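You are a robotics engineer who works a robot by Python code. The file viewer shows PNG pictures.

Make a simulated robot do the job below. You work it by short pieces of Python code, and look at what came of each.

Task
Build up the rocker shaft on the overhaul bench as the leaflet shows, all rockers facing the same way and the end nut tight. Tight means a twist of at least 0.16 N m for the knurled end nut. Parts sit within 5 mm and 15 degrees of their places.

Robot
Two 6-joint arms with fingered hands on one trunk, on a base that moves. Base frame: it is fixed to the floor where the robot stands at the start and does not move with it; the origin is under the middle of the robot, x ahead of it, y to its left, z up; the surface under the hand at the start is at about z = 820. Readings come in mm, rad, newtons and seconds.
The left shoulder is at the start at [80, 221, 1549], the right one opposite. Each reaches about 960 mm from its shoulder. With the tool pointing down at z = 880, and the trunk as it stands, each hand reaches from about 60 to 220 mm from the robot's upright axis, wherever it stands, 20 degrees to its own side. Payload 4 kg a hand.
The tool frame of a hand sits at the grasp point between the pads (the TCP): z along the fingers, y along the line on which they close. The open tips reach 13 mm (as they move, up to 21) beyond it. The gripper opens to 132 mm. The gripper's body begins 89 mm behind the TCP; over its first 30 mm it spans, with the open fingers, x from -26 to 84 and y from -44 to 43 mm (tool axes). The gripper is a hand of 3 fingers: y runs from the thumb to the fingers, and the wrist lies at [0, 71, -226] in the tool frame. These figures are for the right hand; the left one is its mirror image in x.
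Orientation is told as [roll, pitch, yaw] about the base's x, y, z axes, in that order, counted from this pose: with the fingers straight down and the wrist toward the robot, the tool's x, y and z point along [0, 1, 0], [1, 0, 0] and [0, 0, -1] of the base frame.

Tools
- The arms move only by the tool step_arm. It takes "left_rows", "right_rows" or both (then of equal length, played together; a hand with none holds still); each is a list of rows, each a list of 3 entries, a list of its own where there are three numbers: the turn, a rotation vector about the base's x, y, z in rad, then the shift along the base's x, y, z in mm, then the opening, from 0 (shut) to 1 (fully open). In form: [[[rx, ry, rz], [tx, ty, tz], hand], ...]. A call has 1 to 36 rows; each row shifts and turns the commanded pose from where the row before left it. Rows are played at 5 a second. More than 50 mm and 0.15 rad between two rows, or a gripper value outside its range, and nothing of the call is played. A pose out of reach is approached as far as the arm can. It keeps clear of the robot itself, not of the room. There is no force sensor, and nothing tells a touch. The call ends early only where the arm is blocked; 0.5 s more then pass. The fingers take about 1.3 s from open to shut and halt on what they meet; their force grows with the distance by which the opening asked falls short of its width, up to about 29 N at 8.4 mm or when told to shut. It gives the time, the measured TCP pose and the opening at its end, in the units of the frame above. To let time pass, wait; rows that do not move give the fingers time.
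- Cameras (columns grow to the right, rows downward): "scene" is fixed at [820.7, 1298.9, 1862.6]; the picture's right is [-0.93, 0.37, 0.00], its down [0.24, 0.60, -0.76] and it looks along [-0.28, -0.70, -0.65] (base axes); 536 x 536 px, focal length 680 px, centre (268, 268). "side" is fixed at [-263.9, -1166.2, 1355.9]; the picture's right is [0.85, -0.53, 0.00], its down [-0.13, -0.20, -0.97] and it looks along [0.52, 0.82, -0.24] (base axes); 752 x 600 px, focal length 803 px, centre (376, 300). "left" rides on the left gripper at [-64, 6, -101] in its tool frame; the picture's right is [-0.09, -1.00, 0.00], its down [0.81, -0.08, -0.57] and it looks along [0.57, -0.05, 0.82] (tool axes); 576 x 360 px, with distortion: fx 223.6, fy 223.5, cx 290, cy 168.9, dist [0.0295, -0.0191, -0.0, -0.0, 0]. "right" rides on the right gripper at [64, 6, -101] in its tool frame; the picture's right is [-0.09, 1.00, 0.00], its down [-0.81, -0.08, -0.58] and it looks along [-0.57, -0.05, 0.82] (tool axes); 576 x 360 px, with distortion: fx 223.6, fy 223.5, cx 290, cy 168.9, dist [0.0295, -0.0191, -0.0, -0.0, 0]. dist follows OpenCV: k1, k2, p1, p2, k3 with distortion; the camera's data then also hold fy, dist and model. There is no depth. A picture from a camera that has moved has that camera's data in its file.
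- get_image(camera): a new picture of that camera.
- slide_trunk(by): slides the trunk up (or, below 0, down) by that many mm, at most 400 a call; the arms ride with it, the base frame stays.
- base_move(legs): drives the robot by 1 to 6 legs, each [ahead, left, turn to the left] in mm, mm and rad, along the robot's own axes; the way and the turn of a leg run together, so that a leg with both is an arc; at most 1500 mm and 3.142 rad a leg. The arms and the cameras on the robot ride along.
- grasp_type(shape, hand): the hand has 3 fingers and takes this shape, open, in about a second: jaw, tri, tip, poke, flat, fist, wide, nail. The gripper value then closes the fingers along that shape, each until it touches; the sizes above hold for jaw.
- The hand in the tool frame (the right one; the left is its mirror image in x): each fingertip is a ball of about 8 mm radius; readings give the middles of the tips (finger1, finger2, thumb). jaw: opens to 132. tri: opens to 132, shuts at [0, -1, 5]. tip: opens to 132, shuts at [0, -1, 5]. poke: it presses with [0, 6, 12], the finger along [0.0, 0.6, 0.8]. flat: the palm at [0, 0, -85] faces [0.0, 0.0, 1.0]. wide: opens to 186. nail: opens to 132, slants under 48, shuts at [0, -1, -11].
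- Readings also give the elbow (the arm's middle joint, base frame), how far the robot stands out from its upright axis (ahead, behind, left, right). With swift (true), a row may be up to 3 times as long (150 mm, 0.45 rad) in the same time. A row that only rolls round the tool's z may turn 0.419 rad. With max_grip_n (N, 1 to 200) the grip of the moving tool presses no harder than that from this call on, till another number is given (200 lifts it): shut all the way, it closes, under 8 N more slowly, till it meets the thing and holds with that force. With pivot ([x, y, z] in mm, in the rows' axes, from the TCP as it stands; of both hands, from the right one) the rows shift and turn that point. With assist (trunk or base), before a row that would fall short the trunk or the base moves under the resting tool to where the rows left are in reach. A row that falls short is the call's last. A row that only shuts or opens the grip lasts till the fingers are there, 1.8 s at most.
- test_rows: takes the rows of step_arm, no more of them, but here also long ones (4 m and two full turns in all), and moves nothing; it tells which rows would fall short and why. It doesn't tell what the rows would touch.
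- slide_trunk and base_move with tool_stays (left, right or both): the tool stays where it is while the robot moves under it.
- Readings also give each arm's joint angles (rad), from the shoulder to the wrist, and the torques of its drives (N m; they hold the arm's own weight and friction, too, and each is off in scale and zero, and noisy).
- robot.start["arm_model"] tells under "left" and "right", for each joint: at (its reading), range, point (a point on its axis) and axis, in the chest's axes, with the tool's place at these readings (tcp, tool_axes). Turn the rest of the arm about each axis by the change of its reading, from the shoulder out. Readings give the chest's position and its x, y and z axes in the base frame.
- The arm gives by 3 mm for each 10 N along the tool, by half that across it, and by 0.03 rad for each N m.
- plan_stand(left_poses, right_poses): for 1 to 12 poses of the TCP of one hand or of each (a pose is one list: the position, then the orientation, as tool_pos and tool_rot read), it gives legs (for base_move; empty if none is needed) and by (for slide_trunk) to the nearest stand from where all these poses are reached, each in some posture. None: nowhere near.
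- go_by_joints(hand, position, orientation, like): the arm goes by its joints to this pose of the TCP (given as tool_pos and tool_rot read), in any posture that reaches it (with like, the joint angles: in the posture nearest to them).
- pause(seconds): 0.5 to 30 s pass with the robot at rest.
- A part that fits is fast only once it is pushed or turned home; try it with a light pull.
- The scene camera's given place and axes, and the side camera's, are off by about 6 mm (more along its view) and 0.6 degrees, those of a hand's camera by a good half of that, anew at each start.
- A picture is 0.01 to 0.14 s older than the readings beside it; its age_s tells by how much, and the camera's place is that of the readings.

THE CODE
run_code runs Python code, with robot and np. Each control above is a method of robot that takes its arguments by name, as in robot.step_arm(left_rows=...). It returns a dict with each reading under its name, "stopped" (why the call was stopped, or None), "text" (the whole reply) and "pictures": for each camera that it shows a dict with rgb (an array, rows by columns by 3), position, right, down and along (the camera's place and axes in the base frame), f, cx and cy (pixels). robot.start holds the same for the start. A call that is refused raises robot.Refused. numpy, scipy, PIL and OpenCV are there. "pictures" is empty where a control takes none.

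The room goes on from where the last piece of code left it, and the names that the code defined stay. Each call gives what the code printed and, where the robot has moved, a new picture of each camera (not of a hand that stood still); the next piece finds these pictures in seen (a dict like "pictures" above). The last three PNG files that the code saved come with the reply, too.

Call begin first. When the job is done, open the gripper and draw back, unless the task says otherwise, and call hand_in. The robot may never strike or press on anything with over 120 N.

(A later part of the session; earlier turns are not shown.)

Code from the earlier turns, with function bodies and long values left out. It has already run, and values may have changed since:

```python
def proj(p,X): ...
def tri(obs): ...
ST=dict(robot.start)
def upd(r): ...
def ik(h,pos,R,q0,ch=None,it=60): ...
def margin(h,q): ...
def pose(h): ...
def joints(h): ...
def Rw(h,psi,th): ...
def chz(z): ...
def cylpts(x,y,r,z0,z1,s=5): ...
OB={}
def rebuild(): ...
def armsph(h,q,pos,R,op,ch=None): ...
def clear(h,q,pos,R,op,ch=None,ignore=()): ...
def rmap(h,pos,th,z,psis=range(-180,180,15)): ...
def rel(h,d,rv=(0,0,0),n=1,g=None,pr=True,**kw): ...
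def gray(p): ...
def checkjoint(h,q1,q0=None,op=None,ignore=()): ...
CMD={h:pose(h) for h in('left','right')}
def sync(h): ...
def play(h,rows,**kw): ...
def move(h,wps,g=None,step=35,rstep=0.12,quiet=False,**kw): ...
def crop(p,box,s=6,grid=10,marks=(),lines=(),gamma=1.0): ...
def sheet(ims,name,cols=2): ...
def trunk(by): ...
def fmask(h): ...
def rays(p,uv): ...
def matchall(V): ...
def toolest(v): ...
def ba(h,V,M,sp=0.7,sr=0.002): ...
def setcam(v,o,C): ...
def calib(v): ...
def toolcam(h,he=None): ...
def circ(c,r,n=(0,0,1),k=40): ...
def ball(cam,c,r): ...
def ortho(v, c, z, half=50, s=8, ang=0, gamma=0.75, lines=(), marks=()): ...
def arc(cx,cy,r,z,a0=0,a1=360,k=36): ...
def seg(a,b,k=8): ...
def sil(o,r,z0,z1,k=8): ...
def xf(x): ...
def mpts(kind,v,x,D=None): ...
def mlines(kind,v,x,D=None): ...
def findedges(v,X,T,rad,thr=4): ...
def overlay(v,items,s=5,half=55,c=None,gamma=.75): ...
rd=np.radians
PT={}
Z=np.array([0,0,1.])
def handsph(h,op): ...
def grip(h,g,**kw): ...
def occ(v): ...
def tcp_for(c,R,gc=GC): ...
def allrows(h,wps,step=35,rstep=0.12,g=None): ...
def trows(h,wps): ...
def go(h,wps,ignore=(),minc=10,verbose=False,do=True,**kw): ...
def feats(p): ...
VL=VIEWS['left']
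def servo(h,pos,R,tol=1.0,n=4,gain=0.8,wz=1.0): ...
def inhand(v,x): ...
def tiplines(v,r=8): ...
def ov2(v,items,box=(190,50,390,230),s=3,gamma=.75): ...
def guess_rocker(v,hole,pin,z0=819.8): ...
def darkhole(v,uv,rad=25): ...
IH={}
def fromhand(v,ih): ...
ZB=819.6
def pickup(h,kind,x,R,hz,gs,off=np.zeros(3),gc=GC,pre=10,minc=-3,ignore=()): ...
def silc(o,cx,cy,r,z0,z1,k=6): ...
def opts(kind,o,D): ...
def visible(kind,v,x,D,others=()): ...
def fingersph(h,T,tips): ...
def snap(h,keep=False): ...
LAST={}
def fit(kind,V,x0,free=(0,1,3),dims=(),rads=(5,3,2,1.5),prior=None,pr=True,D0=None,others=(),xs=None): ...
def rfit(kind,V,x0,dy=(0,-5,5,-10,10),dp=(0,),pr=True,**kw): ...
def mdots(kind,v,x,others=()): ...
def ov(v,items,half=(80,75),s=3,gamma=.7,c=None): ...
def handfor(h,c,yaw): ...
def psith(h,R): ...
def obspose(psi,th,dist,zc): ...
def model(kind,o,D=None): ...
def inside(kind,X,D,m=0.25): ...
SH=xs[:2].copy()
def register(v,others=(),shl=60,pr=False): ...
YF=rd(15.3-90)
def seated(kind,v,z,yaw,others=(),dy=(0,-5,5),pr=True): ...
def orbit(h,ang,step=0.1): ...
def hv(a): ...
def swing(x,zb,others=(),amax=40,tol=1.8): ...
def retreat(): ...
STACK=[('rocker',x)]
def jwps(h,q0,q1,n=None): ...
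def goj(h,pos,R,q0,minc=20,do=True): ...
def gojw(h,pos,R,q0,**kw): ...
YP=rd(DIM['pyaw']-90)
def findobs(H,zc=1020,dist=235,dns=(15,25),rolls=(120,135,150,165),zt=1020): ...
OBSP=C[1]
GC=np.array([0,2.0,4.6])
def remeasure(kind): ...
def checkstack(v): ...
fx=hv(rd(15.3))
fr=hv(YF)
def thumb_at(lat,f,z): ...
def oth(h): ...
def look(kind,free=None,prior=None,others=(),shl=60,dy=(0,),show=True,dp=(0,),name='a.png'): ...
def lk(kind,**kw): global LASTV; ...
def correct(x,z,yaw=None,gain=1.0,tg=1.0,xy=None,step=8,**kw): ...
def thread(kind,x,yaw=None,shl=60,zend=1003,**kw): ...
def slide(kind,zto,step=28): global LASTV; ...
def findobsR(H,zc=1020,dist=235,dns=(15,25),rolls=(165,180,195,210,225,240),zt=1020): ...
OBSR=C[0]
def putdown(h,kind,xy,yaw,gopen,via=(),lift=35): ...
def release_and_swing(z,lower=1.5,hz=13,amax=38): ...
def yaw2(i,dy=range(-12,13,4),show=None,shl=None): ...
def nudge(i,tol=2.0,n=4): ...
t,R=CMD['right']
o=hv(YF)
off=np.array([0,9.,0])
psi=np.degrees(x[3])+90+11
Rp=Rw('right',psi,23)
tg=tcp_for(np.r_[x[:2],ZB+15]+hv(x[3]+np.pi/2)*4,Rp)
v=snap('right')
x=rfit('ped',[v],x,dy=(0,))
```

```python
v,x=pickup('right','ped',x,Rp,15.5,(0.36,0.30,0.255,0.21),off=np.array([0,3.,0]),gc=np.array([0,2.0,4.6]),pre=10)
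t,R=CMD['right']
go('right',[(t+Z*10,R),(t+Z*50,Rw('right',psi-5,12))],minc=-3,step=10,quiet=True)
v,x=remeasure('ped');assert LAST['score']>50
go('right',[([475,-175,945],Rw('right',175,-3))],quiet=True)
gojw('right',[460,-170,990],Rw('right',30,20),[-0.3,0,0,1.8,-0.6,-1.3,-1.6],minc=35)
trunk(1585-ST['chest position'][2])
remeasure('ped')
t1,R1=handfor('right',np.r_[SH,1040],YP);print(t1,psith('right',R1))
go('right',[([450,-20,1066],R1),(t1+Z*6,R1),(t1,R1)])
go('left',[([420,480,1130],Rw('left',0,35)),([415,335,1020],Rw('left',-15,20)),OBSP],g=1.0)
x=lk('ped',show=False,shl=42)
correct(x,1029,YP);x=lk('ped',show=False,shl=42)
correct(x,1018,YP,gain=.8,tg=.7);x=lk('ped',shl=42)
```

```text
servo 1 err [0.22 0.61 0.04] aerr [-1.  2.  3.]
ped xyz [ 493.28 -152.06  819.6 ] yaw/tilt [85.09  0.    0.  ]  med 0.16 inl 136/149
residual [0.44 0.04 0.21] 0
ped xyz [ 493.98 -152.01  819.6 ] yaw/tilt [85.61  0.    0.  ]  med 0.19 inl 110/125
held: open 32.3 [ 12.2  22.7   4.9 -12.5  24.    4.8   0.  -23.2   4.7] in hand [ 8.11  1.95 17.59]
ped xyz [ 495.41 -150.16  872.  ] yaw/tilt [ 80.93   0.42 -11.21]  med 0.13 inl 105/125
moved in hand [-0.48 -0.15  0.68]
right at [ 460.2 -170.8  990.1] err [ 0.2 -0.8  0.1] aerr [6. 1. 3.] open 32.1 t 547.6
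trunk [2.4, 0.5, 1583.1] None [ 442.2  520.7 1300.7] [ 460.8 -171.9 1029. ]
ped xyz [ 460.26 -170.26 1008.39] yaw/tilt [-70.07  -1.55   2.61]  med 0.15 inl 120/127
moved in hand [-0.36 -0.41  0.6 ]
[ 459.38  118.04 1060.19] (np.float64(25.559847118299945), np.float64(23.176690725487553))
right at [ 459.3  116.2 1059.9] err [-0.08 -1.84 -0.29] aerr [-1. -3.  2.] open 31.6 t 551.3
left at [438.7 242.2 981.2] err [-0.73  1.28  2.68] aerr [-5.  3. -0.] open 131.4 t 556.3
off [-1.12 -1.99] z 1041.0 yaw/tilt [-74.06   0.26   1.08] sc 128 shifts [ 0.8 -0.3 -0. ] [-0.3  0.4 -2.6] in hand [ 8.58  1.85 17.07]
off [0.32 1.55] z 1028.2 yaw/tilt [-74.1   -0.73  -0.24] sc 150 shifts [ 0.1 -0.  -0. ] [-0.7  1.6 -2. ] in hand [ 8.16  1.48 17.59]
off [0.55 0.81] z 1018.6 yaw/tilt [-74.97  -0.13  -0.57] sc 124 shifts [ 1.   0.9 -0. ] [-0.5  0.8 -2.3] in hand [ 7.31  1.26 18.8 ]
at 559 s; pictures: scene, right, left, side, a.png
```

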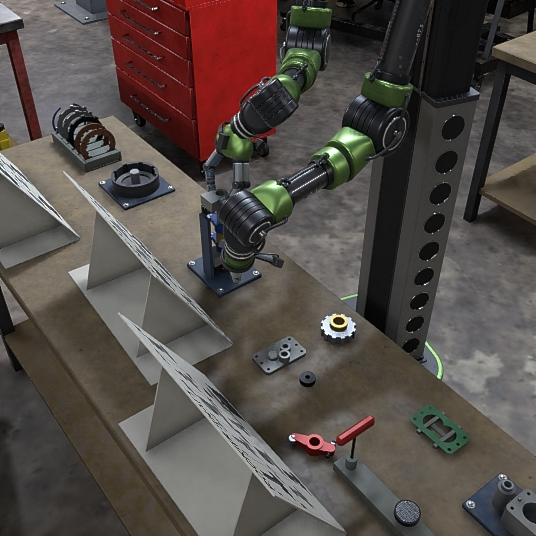

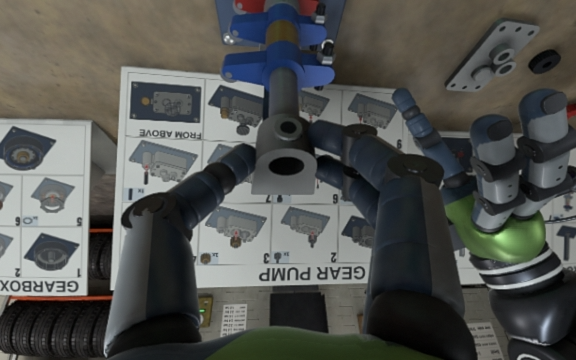

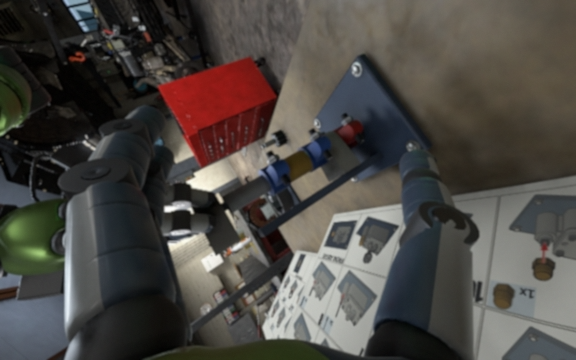

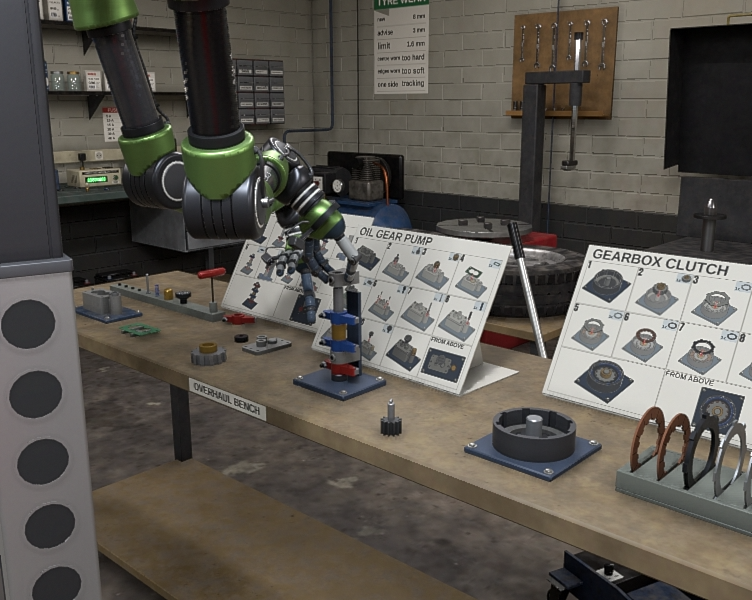

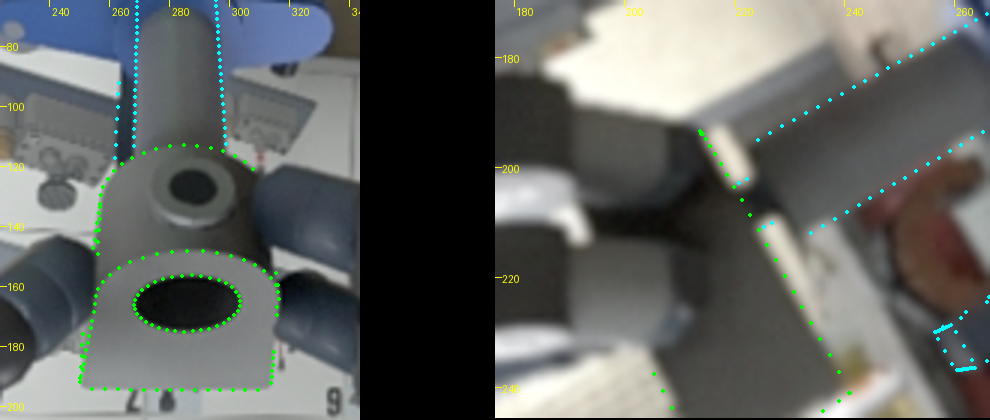

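```python
x,ok=thread('ped',x,YP,shl=42,zend=1003)
if ok:
    if abs(x[3]-YP)>rd(.8): correct(x,x[2],YP,gain=0,tg=0)
    rel('right',[0,0,-7],n=3,pr=False);x=lk('ped',show=False,shl=42)
    if x[2]<997.8:
        x,ok=slide('ped',969.5,step=15)
        if ok:
            rel('right',[0,0,-2],pr=False)
            grip('right',0.30);grip('right',0.38)
            t,R=CMD['right'];fdir=hv(rd(psith('right',R)[0]))
            go('right',[(t-fdir*25+Z*12,R),(t-fdir*65+Z*30,R)],minc=-3,step=12,ignore=('stack',))
            STACK.append(('ped',np.r_[SH,967,YP,0,0]))
            for i in(5,4,2): yaw2(i,dy=(-3,0,3))
```

```text
off [0.23 0.59] z 1018.4 yaw/tilt [-74.47  -0.    -0.15] sc 120 shifts [0.8 0.8 0. ] [-0.5  1.4 -2.2] in hand [ 7.    1.18 19.22]
off [0.83 0.71] z 1009.4 yaw/tilt [-74.4    0.05  -0.28] sc 118 shifts [ 0.7 -1.1  0. ] [-0.6  1.1 -2.2] in hand [ 7.04  1.09 19.13]
off [0.45 0.7 ] z 1001.2 yaw/tilt [-73.75   0.75   0.38] sc 125 shifts [ 0.6 -0.1 -1.3] [-0.5  0.2 -2.3] in hand [ 7.1   1.06 18.86]
off [0.03 0.17] z 996.9 yaw/tilt [-73.69   0.65   1.36] sc 130 shifts [ 1.2 -1.  -0.3] [-0.4  0.7 -2.2] in hand [ 7.44  1.33 18.53]
z 997.2 shift in hand [-0.18 -0.06  0.29] turn 0.1 lag [-1.47  1.2   0.91]
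z 981.7 shift in hand [-0.25  0.04 -0.09] turn 0.9 lag [-0.56 -0.06  0.4 ]
z 968.4 shift in hand [-0.28  0.08 -0.64] turn 1.5 lag [-0.63  0.52 -0.73]
right open 39.1 [[11.4, 27.2, 5.6], [-11.7, 26.8, 5.2], [0.8, -28.9, 4.4]]
right open 50.3 [[12.0, 33.3, 5.3], [-12.5, 31.0, 4.8], [0.3, -34.0, 3.6]]
right at [ 401.2   88.8 1017.6] err [ 0.28 -1.68  0.54] aerr [-6. -2. -3.] open 50.8 t 569.6
ped xyz [459.38 119.75 966.44] yaw/tilt [-74.47   0.     0.  ]  med 0.39 inl 113/173
  yaw error 0.2
rocker xyz [459.38 119.75 946.05] yaw/tilt [-74.32   0.     0.  ]  med 0.40 inl 98/159
  yaw error 0.4
rocker xyz [459.38 119.75 891.63] yaw/tilt [-74.23   0.     0.  ]  med 0.40 inl 121/227
  yaw error 0.5
at 570 s; pictures: scene, right, side, a.png
```

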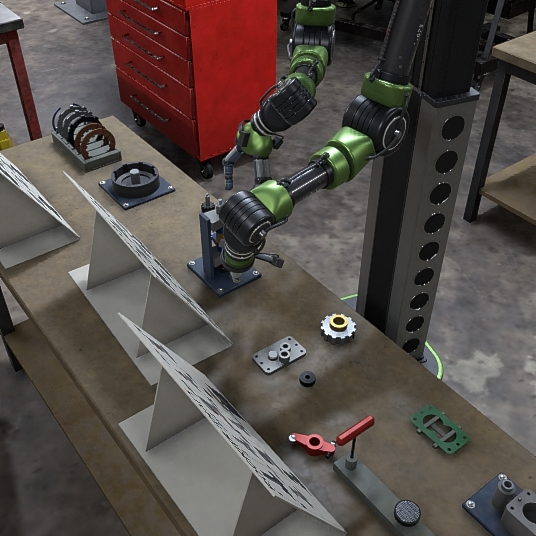

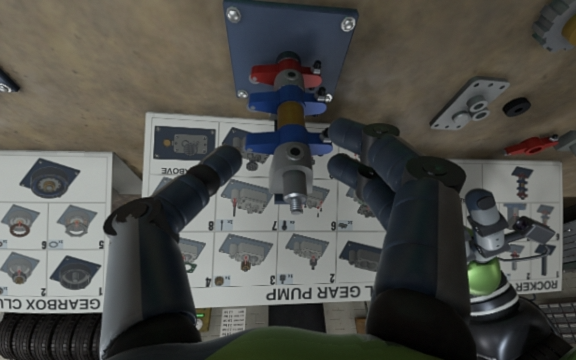

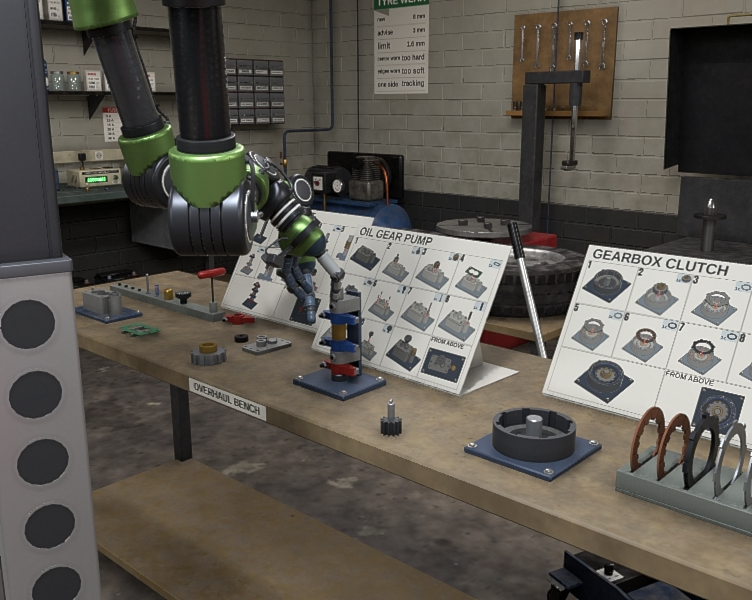

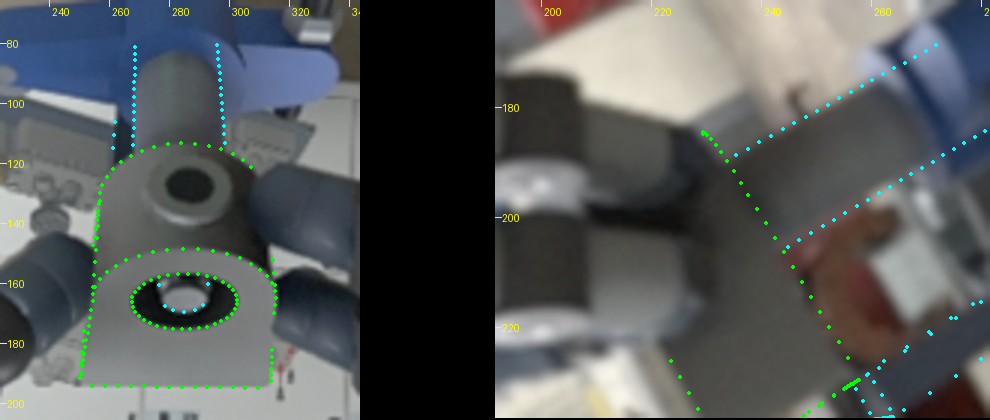

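```python
go('right',[([390,0,1030],Rw('right',40,20)),([470,-120,1080],Rw('right',60,15))],quiet=True)
OB['stack']=np.vstack([cylpts(*SH,17,830,991,4)]+[cylpts(*(SH+fr[:2]*s),8,850,962,4) for s in(-30,-20,20,30,39)]+[cylpts(*(SH+fx[:2]*20),22,868,991,4)]);rebuild()
Ta,e=tri([(VL[0],541,161),(VL[4],345,319)]);Tb,e2=tri([(VL[0],490,209),(VL[4],298,334)]);print(Ta,e,Tb,e2)
x=PT['r1']
for z in(1480,1420):
  for th in(-10,-20,-30):
    for psi in(-50,-44,-38):
        R=Rw('left',psi,th);tg=tcp_for([x[0],x[1],ZB+15.5],R,GC);s=''
        for q0 in([0.8,0.4,0,1,-0.3,-1,-2.6],[0.8,0.4,0,1,0.3,-1,2.6]):
            q,e=ik('left',tg,R,q0,chz(z))
            if e<.003: s+=' %s mg %.2f %s'%(q,margin('left',q),{k:round(c) for k,c in clear('left',q,tg,R,55,chz(z)).items() if c<50})
        print(z,th,psi,s)
for th in(-10,-20): rmap('left',[459,120,1055],th,1585,range(-90,-29,15))
```

```text
[408.27 732.12 927.32] [1.218497397488006, 1.2184973974881428] [464.86 728.73 935.26] [1.6099050926397787, 1.6099050926399603]
1480 -10 -50 
1480 -10 -44 
1480 -10 -38  [ 0.74  0.39  0.    1.03 -0.35 -0.77 -2.87] mg 0.13 {'rockleaf': 23, 'T': 10, 'rack2': 34, 'bench': 4}
1480 -20 -50 
1480 -20 -44  [ 0.68  0.4   0.    0.99 -0.52 -0.76 -2.88] mg 0.12 {'rockleaf': 19, 'T': 27, 'rack2': 38, 'bench': 2}
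1480 -20 -38  [ 0.67  0.43  0.    0.93 -0.6  -0.8  -2.73] mg 0.27 {'rockleaf': 21, 'T': 28, 'rack2': 34, 'bench': 2}
1480 -30 -50  [ 0.62  0.39  0.    0.95 -0.71 -0.73 -2.87] mg 0.14 {'rockleaf': 14, 'T': 46, 'rack2': 40, 'bench': 0}
1480 -30 -44  [ 0.61  0.44  0.    0.87 -0.79 -0.79 -2.72] mg 0.28 {'rockleaf': 15, 'T': 46, 'rack2': 37, 'bench': 0}
1480 -30 -38  [ 0.6   0.5   0.    0.77 -0.85 -0.84 -2.58] mg 0.42 {'rockleaf': 16, 'T': 46, 'rack2': 34, 'bench': 0}
1420 -10 -50 
1420 -10 -44 
1420 -10 -38  [ 0.74  0.36  0.    1.25 -0.3  -0.96 -2.95] mg 0.05 {'rockleaf': 23, 'T': 10, 'rack2': 34, 'bench': 4}
1420 -20 -50 
1420 -20 -44  [ 0.68  0.36  0.    1.23 -0.44 -0.94 -3.  ] mg 0.00 {'rockleaf': 19, 'T': 27, 'rack2': 38, 'bench': 2}
1420 -20 -38  [ 0.67  0.39  0.    1.18 -0.52 -0.98 -2.87] mg 0.13 {'rockleaf': 21, 'T': 28, 'rack2': 34, 'bench': 2}
1420 -30 -50 
1420 -30 -44  [ 0.61  0.39  0.    1.14 -0.67 -0.95 -2.9 ] mg 0.10 {'rockleaf': 15, 'T': 46, 'rack2': 37, 'bench': 0}
1420 -30 -38  [ 0.6   0.43  0.    1.07 -0.73 -1.   -2.78] mg 0.22 {'rockleaf': 16, 'T': 46, 'rack2': 34, 'bench': 0}
l [459, 120, 1055] th -10 z 1585  -90:0.22(-2.8) -75:0.47(-2.5) -60:0.44(-2.3) -45:0.29(-2.1) -30:0.14(-1.9)
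l [459, 120, 1055] th -20 z 1585  -90:0.24(-2.8) -75:0.45(-2.6) -60:0.34(-2.4) -45:0.19(-2.2) -30:0.05(-2.0)
at 573 s; pictures: scene, right, side
```

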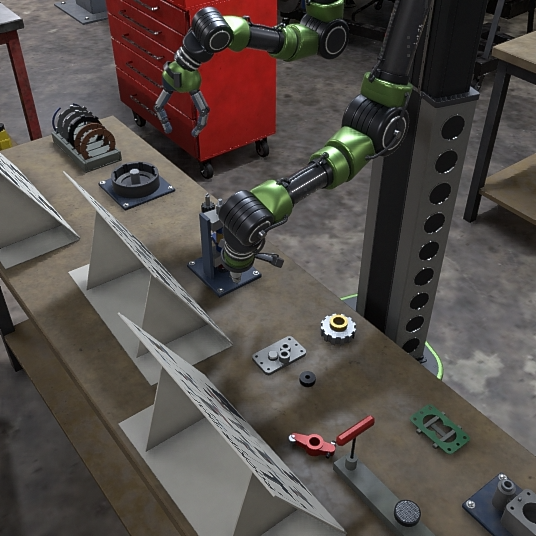

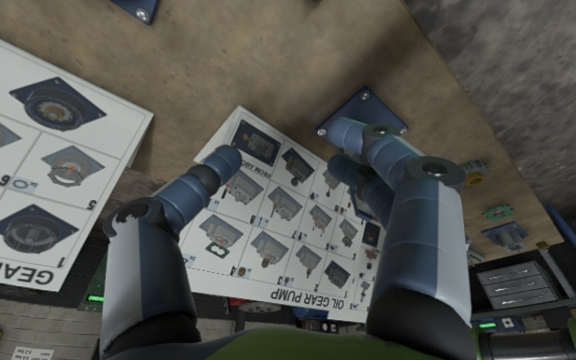

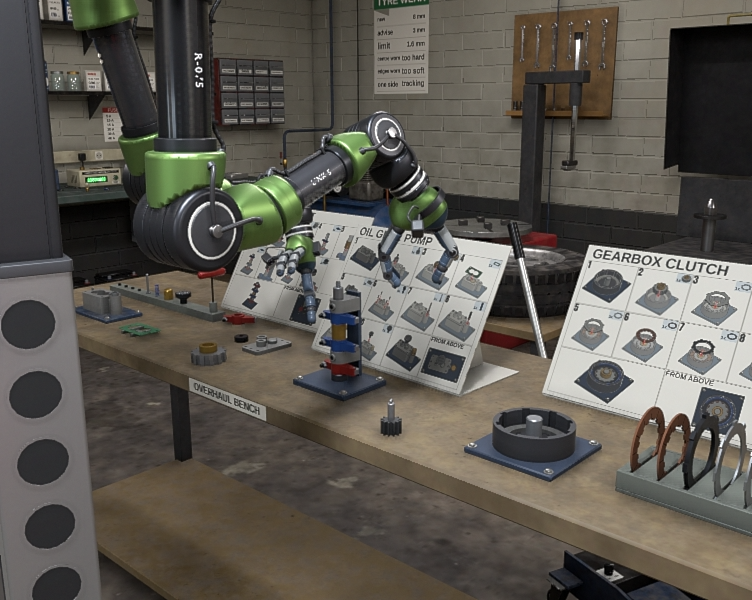

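```python
go('left',[([420,335,1020],Rw('left',-15,20)),([440,500,1050],Rw('left',-10,0))],quiet=True)
trunk(1500-ST['chest position'][2])
grip('left',0.40)
x=PT['r1'];Rl=Rw('left',-40,-22);tg=tcp_for([x[0],x[1],ZB+15.5],Rl,GC)
W=[(tg+[-10,-45,100],Rw('left',-25,-20)),(tg+[0,-5,48],Rw('left',-33,-22))]
go('left',W+[(tg+[0,0,22],Rl),(tg,Rl)],verbose=True,minc=-3,do=False)
go('left',W)
v=snap('left');x=rfit('rocker',[v],x,dy=(0,));print(LAST['score'])
M=[tuple(p)+('cyan',) for p in proj(v,OB['T'][::7])]+[tuple(p)+('lime',) for p in mdots('rocker',v,x)]+[tuple(p)+('magenta',) for p in proj(v,np.linspace([599,411,822],[489,810,822],60))]
u=VL[11];M2=[tuple(p)+('cyan',) for p in proj(u,OB['T'][::11])]
sheet([crop(v,(0,0,576,360),1.3,grid=0,marks=M),crop(u,(200,150,400,340),2,grid=0,marks=M2)],'a.png')
```

```text
trunk [2.9, 3.0, 1501.6] None [439.4 496.9 967.8] [ 469.2 -120.3  994.1]
left open 52.9 [[-11.6, 35.6, 5.1], [11.8, 34.4, 5.0], [0.2, -35.1, 4.1]]
  wp [463. 601. 939.] [ 0.59  0.35  0.    1.3  -0.64 -1.21 -2.63] err 0.000 mg 0.38 {}
  wp [473. 641. 887.] [ 0.63  0.44  0.    1.   -0.66 -0.94 -2.66] err 0.000 mg 0.34 {'rockleaf': 46, 'T': 46, 'bench': 49}
  wp [473. 646. 861.] [ 0.65  0.43  0.    0.93 -0.63 -0.8  -2.75] err 0.000 mg 0.26 {'rockleaf': 30, 'T': 39, 'rack2': 39, 'bench': 23}
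  wp [473. 646. 839.] [ 0.65  0.47  0.    0.81 -0.69 -0.73 -2.67] err 0.000 mg 0.33 {'rockleaf': 19, 'T': 31, 'rack2': 35, 'bench': 1}
  ok True min margin 0.26 max jump 0.07
left at [473.  640.1 888.7] err [ 0.17 -0.92  1.33] aerr [2. 5. 1.] open 53.5 t 581.9
rocker xyz [469.08 645.83 820.19] yaw/tilt [-44.67   0.     0.  ]  med 0.24 inl 140/178
110.4193228081279
at 582 s; pictures: scene, right, left, side, a.png
```

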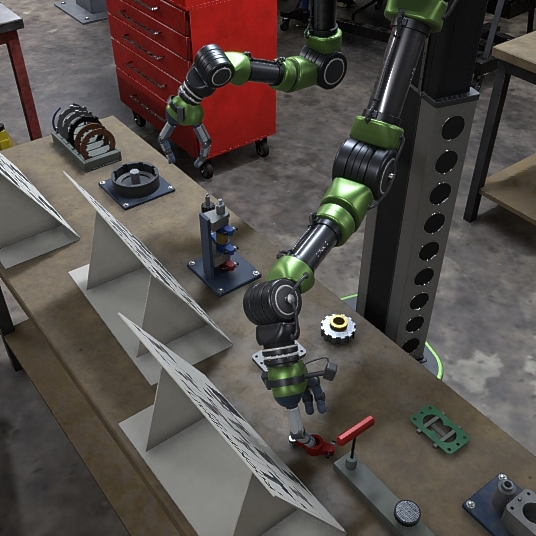

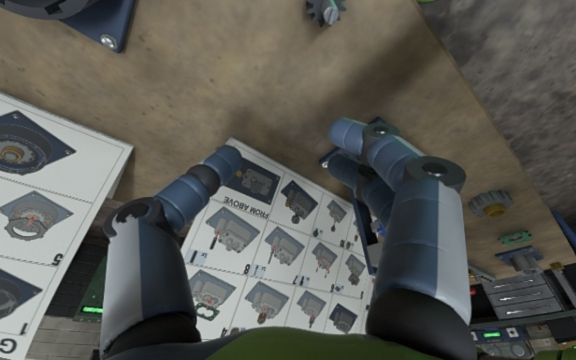

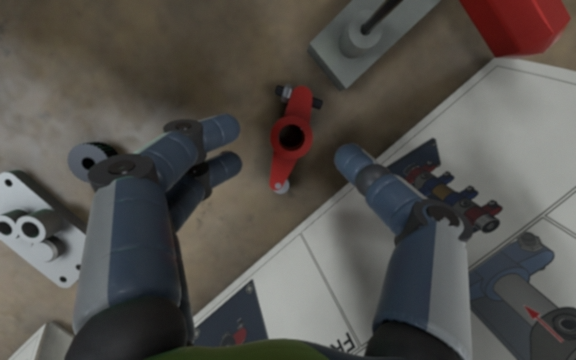

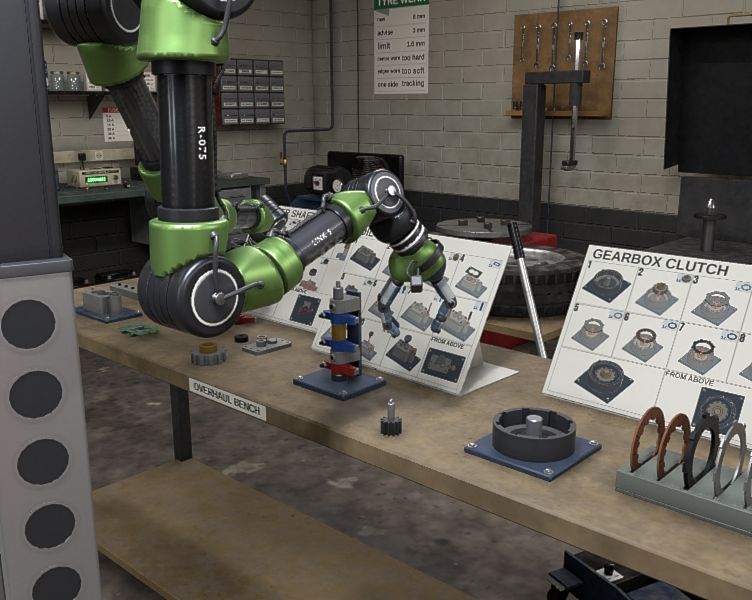

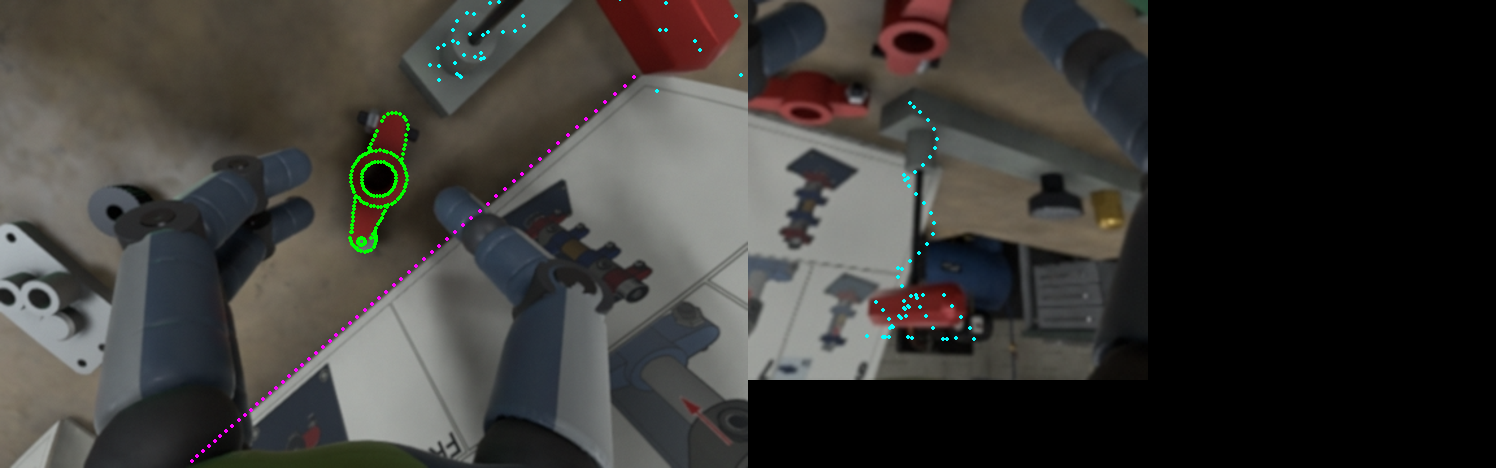

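```python
HH='left'
go('left',[(tg+[0,0,22],Rl)],quiet=True)
v,x=pickup('left','rocker',x,Rl,15.5,(0.33,0.27,0.22,0.18),gc=GC)
x=rfit('rocker',[v],x,dy=(0,-4,4,-8,8));IH['left']=inhand(v,x)
t,R=CMD['left']
go('left',[(t+Z*16,R),(t+[0,-5,48],Rw('left',-33,-22)),(t+[-10,-45,100],Rw('left',-25,-20))],minc=-3,step=15,quiet=True)
def remeasure(kind):
    v=snap(HH);x=rfit(kind,[v],fromhand(v,IH[HH]),dy=(0,-3,3),free=range(6) if kind in('rocker','ped') else (0,1,2,4,5),prior={2:1.5,4:.06,5:.06});print('moved in hand',inhand(v,x)[0]-IH[HH][0]);IH[HH]=inhand(v,x);return v,x
v,x=remeasure('rocker')
sheet([ov(v,[('rocker',x)],half=(65,90),s=2.5,gamma=.6)],'a.png',1)
go('left',[([440,420,975],Rw('left',-35,-15))],quiet=True)
trunk(1585-ST['chest position'][2])
t1,R1=handfor('left',np.r_[SH,1040],YF);print(t1,psith('left',R1))
go('right',[([490,-170,1080],Rw('right',70,15))],quiet=True)
go('left',[([440,260,1065],Rw('left',-55,-18)),(t1+Z*6,R1),(t1,R1),(t1-Z*49,R1)],verbose=True,do=False,minc=-10)
```

```text
servo 0 err [0.22 0.96 1.51] aerr [1. 6. 7.]
rocker xyz [468.97 647.03 819.6 ] yaw/tilt [-44.79   0.     0.  ]  med 0.18 inl 147/173
residual [ 0.68 -0.45  0.71] 0
rocker xyz [469.05 645.51 819.6 ] yaw/tilt [-43.62   0.     0.  ]  med 0.19 inl 129/155
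held: open 28.2 [-11.6  20.8   5.   11.9  20.6   3.5   0.1 -20.1   2.7] in hand [ 6.13  2.49 17.83]
rocker xyz [469.05 645.51 819.6 ] yaw/tilt [-43.62   0.     0.  ]  med 0.19 inl 129/155
rocker xyz [459.24 599.02 919.35] yaw/tilt [-28.24  -1.77   0.04]  med 0.37 inl 102/156
moved in hand [-0.5   0.66  0.55]
trunk [2.3, 1.2, 1585.5] None [ 438.9  416.6 1059.6] [ 469.  -120.  1075.7]
[ 462.18  119.31 1059.28] (np.float64(-70.67450272588194), np.float64(-20.917285867169124))
  wp [ 440.  260. 1065.] [-0.17 -0.07  0.    1.96 -0.67 -1.52 -2.57] err 0.000 mg 0.43 {}
  wp [ 462.  119. 1065.] [-0.54  0.04  0.    1.82 -0.75 -1.56 -2.51] err 0.000 mg 0.45 {'shaft': 24}
  wp [ 462.  119. 1059.] [-0.54  0.04  0.    1.81 -0.75 -1.54 -2.5 ] err 0.000 mg 0.46 {'shaft': 21, 'post': 49, 'stack': 50}
  wp [ 462.  119. 1010.] [-0.54  0.02  0.    1.68 -0.76 -1.44 -2.4 ] err 0.000 mg 0.57 {'shaft': 3, 'post': 6, 'stack': 2}
  ok True min margin 0.39 max jump 0.04
at 597 s; pictures: scene, right, left, side, a.png
```

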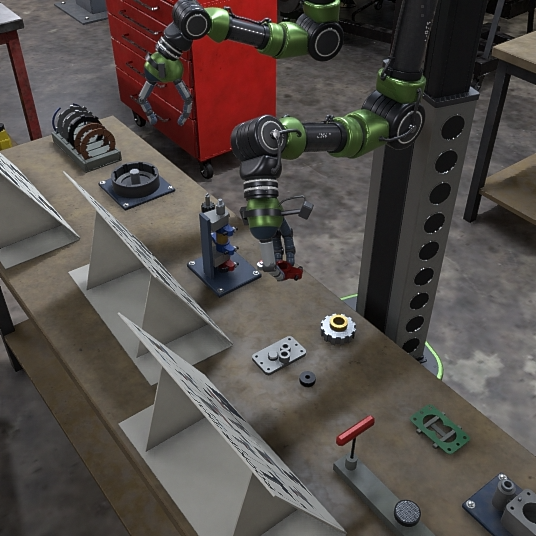

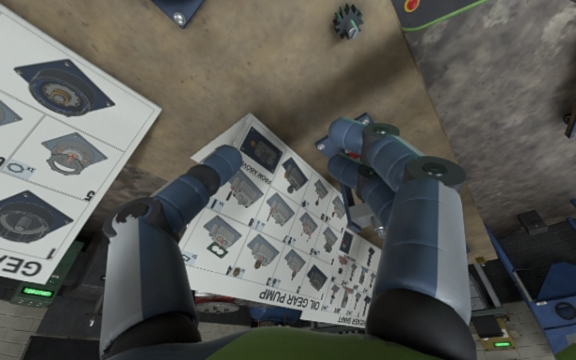

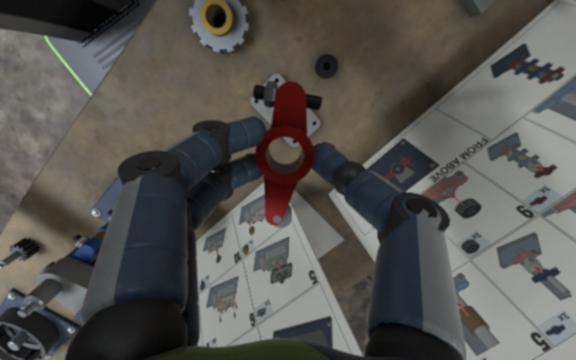

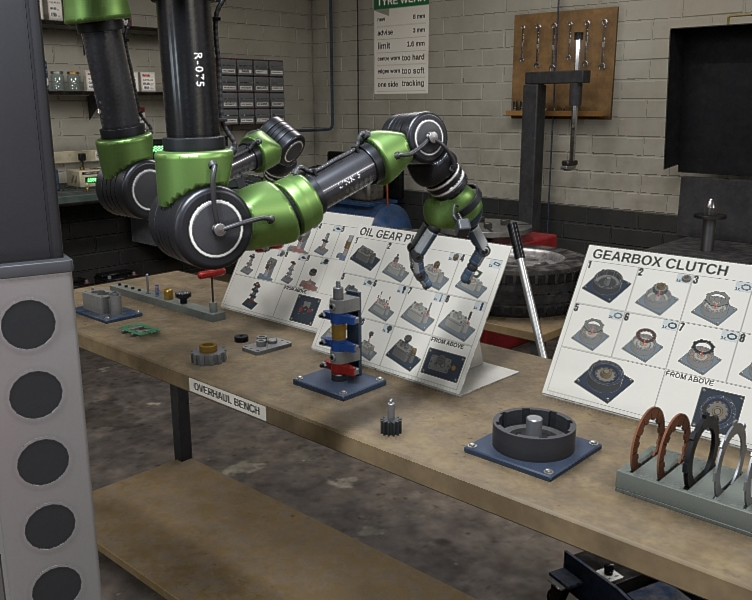

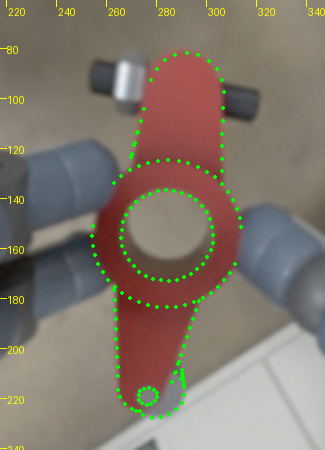

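```python
print(OBSR, HH, pose('left'), pose('right'))
```

```text
(array([472.17,  16.72, 977.2 ]), array([[-0.21, -0.91, -0.37],
       [-0.84, -0.02,  0.54],
       [-0.49,  0.42, -0.76]])) left (array([ 441.1,  417.5, 1060.1]), array([[ 0.79, -0.57, -0.22],
       [-0.55, -0.82,  0.15],
       [-0.26,  0.  , -0.97]])) (array([ 491.9, -171. , 1083.6]), array([[-0.33, -0.94,  0.08],
       [-0.91,  0.34,  0.25],
       [-0.26,  0.  , -0.97]]))
at 597 s; pictures: none, as the robot has not moved
```

```python
t1,R1=handfor('left',np.r_[SH,1040],YF)
print(t1,psith('left',R1) if True else 0)
go('left',[([440,260,1065],Rw('left',-55,-18)),(t1+Z*6,R1),(t1,R1)],verbose=True)
for H in (278,290,300,315,265,250): findobsR(H)
```

```text
[ 462.18  119.31 1059.28] (np.float64(-70.67450272588194), np.float64(-20.917285867169124))
  wp [ 440.  260. 1065.] [-0.17 -0.07  0.    1.96 -0.67 -1.52 -2.57] err 0.000 mg 0.43 {}
  wp [ 462.  119. 1065.] [-0.54  0.04  0.    1.82 -0.75 -1.56 -2.51] err 0.000 mg 0.45 {'shaft': 24}
  wp [ 462.  119. 1059.] [-0.54  0.04  0.    1.81 -0.75 -1.54 -2.5 ] err 0.000 mg 0.46 {'shaft': 21, 'post': 49, 'stack': 50}
  ok True min margin 0.39 max jump 0.04
left at [ 461.7  122.3 1056.9] err [-0.48  2.99 -2.38] aerr [ 2. -2.  1.] open 28.0 t 600.1
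0 278 15 210 [474.31   1.47 984.76] [-0.19  0.13  0.    1.42  0.51 -1.16 -2.75] {}
1 278 15 225 [473.3    1.47 985.31] [-0.18  0.23  0.    1.27  0.47 -1.32 -2.59] {'other': 64}
2 278 15 240 [472.47   1.57 986.09] [-0.17  0.35  0.    1.07  0.47 -1.44 -2.46] {'other': 54}
3 278 25 210 [475.41  -6.34 965.19] [-0.25  0.13  0.    1.42  0.31 -1.15 -2.67] {'other': 66}
4 278 25 225 [474.39  -6.24 965.71] [-0.24  0.23  0.    1.27  0.29 -1.31 -2.52] {'other': 67}
5 278 25 240 [473.53  -6.01 966.44] [-0.22  0.35  0.    1.08  0.29 -1.43 -2.39] {'other': 64}
0 290 15 240 [496.75   6.87 986.09] [-0.21  0.57  0.    0.71  0.46 -1.39 -2.68] {'other': 62}
1 290 25 225 [500.25  -0.36 965.71] [-0.25  0.4   0.    1.04  0.32 -1.3  -2.73] {'other': 55}
2 290 25 240 [499.37  -0.32 966.44] [-0.25  0.55  0.    0.76  0.29 -1.36 -2.59] {'other': 50}
0 265 15 195 [448.42   0.97 984.47] [-0.24 -0.13  0.    1.69  0.41 -0.86 -2.65] {}
1 265 15 210 [447.32   1.14 984.76] [-0.21 -0.04  0.    1.61  0.4  -1.07 -2.48] {}
2 265 15 225 [446.34   1.37 985.31] [-0.18  0.06  0.    1.49  0.42 -1.26 -2.35] {'other': 59}
3 265 15 240 [445.54   1.65 986.09] [-0.16  0.15  0.    1.33  0.46 -1.41 -2.24] {'other': 47}
4 265 25 180 [448.87  -7.03 964.92] [-0.34 -0.19  0.    1.72  0.21 -0.67 -2.72] {}
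5 265 25 195 [447.73  -6.93 964.92] [-0.31 -0.1   0.    1.67  0.18 -0.9  -2.53] {'other': 57}
6 265 25 210 [446.63  -6.71 965.19] [-0.28 -0.01  0.    1.59  0.19 -1.11 -2.39] {'other': 58}
7 265 25 225 [445.66  -6.38 965.71] [-0.25  0.08  0.    1.47  0.23 -1.29 -2.27] {'other': 69}
8 265 25 240 [444.88  -5.97 966.44] [-0.21  0.17  0.    1.32  0.28 -1.44 -2.16] {'other': 59}
0 250 15 180 [419.13   7.46 984.48] [-0.46 -0.33  0.    1.83 -0.19 -0.52 -2.04] {}
1 250 15 195 [418.05   7.85 984.47] [-0.38 -0.27  0.    1.82  0.04 -0.75 -2.1 ] {}
2 250 15 210 [417.03   8.3  984.76] [-0.31 -0.2   0.    1.77  0.19 -0.97 -2.08] {}
3 250 15 225 [416.14   8.78 985.31] [-0.24 -0.12  0.    1.68  0.31 -1.16 -2.03] {'other': 56}
4 250 15 240 [415.45   9.26 986.09] [-0.18 -0.05  0.    1.57  0.42 -1.32 -1.96] {'other': 43}
5 250 25 165 [417.51  -0.25 965.2 ] [-0.59 -0.34  0.    1.79 -0.66 -0.48 -1.85] {}
6 250 25 180 [416.42   0.01 964.92] [-0.52 -0.29  0.    1.8  -0.34 -0.68 -1.99] {'other': 66}
7 250 25 195 [415.34   0.4  964.92] [-0.45 -0.22  0.    1.79 -0.15 -0.89 -2.02] {'other': 52}
8 250 25 210 [414.34   0.9  965.19] [-0.37 -0.15  0.    1.74  0.   -1.08 -1.99] {'other': 47}
9 250 25 225 [413.48   1.46 965.71] [-0.3  -0.08  0.    1.65  0.13 -1.25 -1.94] {'other': 58}
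10 250 25 240 [412.83   2.07 966.44] [-0.24 -0.01  0.    1.54  0.25 -1.39 -1.87] {'other': 55}
at 600 s; pictures: scene, left, side
```

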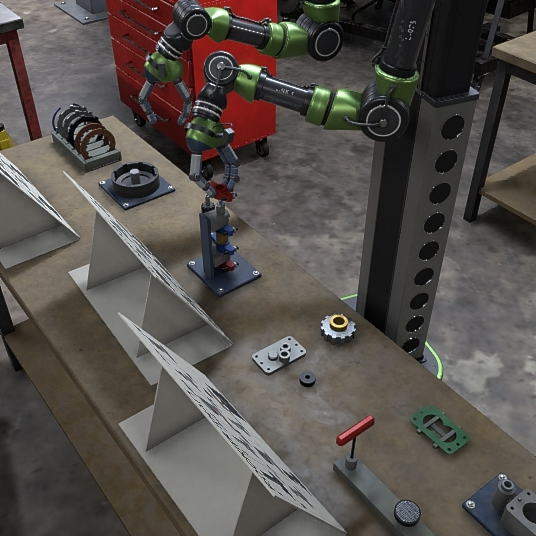

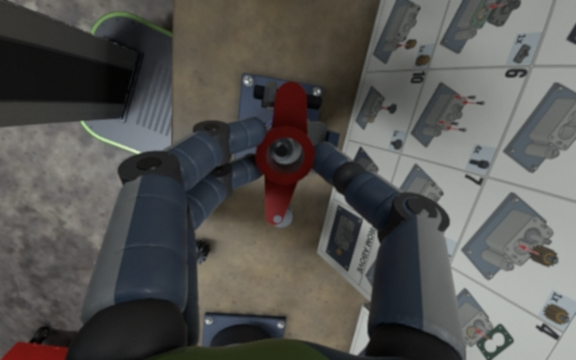

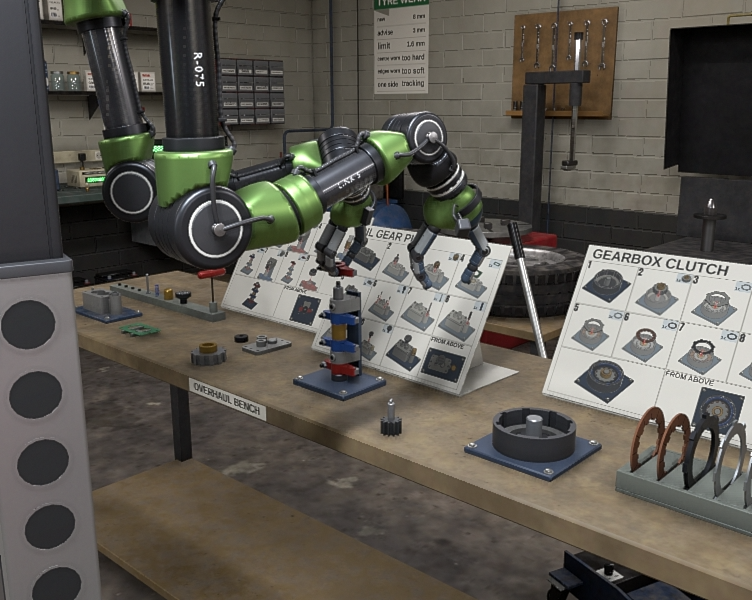

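```python
o=findobsR(275,zc=1010,dist=240,dns=(15,),rolls=(200,210),zt=1015)
```

```text
0 275 15 210 [468.47  -3.43 977.18] [-0.17  0.09  0.    1.43  0.53 -1.12 -2.73] {}
at 600 s; pictures: none, as the robot has not moved
```

```python
tO,RO=o[0]
qO,e=ik('right',tO,RO,[-0.17,0.09,0,1.43,0.53,-1.12,-2.73])
qL,e2=ik('left',t1-Z*50,R1,joints('left'))
C,r=armsph('right',qO,tO,RO,ST['right_opening']);C2,r2=armsph('left',qL,t1-Z*50,R1,45)
print((np.linalg.norm(C[:,None]-C2[None],axis=2)-r[:,None]-r2[None]).min(),margin('right',qO),joints('right'))
go('right',[(tO+[0,-110,40],RO),(tO,RO)],verbose=True,do=False)
```

```text
64.55177125256871 0.2719421809246483 [-0.06 -0.12  0.    2.08 -0.08 -1.23 -2.64]
  wp [ 468. -113. 1017.] [ 0.1   0.07  0.    1.58  0.59 -1.37 -2.9 ] err 0.000 mg 0.10 {}
  wp [468.  -3. 977.] [-0.17  0.09  0.    1.43  0.53 -1.12 -2.73] err 0.000 mg 0.27 {}
  ok True min margin 0.10 max jump 0.08
at 600 s; pictures: scene, side
```

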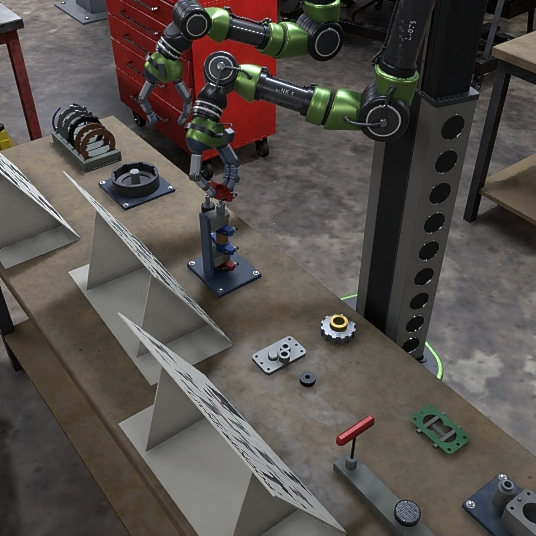

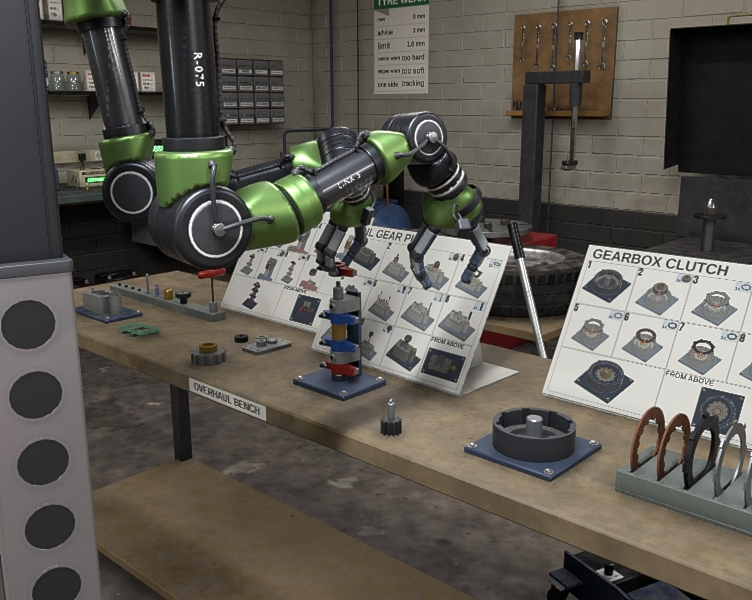

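```python
go('right',[(tO,RO)],verbose=True)
OBSR2=(tO,RO)
x=lk('rocker',shl=20,others=[STACK[5]])
```

```text
wp [468.  -3. 977.] [-0.17  0.09  0.    1.43  0.53 -1.12 -2.73] err 0.000 mg 0.27 {}
  ok True min margin 0.27 max jump 0.07
right at [466.8  -0.8 981.3] err [-1.67  2.63  4.12] aerr [ 2. 10.  2.] open 50.8 t 601.9
off [-0.57  2.35] z 1038.7 yaw/tilt [-74.67  -3.34  -1.06] sc 92 shifts [-1.1  0.4  2.6] [ 1.7 -2.4 -0.4] in hand [ 7.86  2.88 19.21]
at 602 s; pictures: scene, right, side, a.png
```

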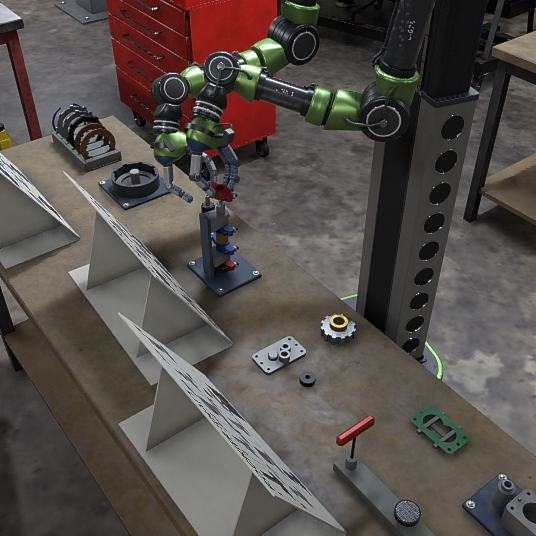

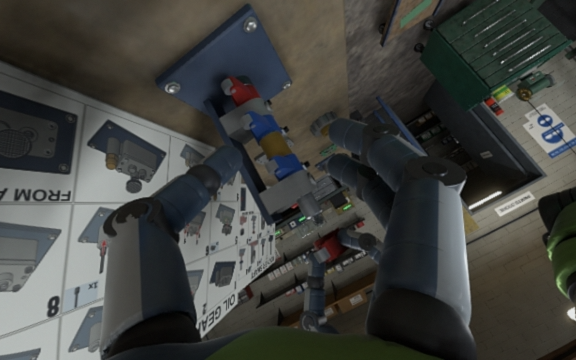

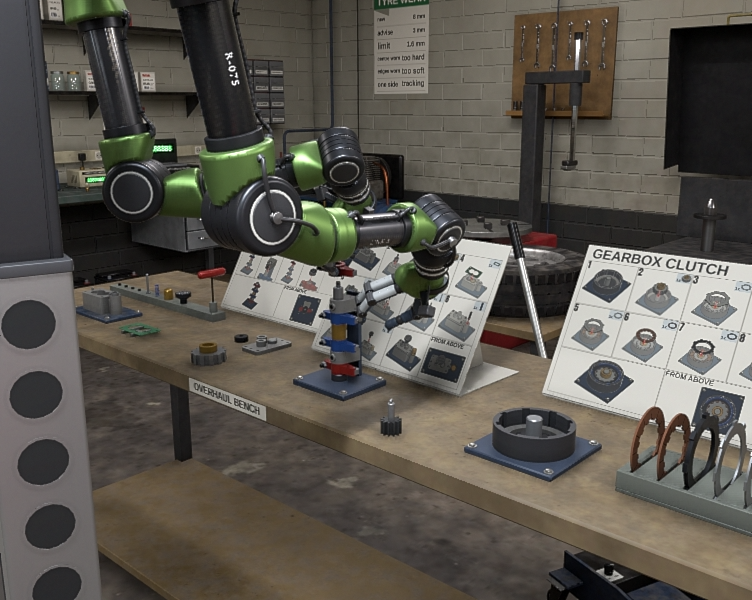

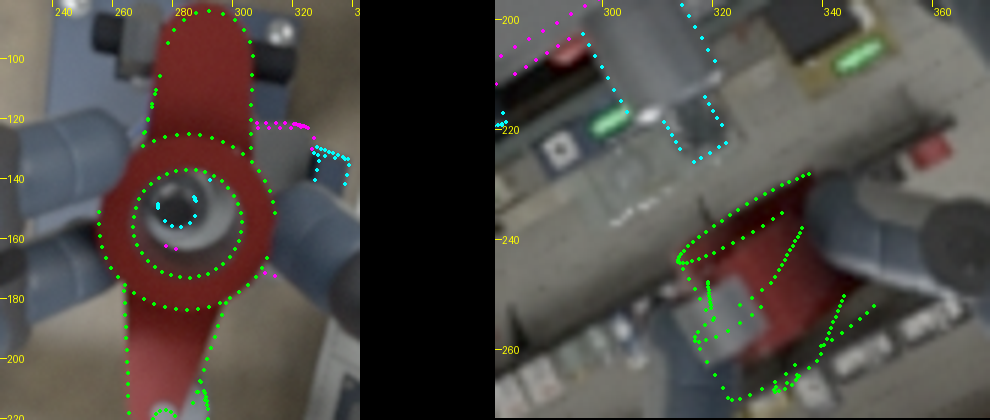

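```python
correct(x,1029,YF,gain=.8,tg=.8);x=lk('rocker',shl=20,others=[STACK[5]],show=False)
correct(x,1029,YF,gain=.6,tg=.6);x=lk('rocker',shl=20,others=[STACK[5]])
```

```text
off [1.43 1.4 ] z 1029.8 yaw/tilt [-74.81   4.14  -0.38] sc 136 shifts [-0.5 -0.4  0.4] [ 1.1 -2.5 -0.3] in hand [ 6.74  2.42 19.91]
off [1.2  0.99] z 1029.4 yaw/tilt [-74.54   2.32  -1.08] sc 149 shifts [ 0.5  0.  -0.8] [ 1.1 -2.2 -0.4] in hand [ 5.65  2.28 18.77]
at 604 s; pictures: scene, left, side, a.png
```

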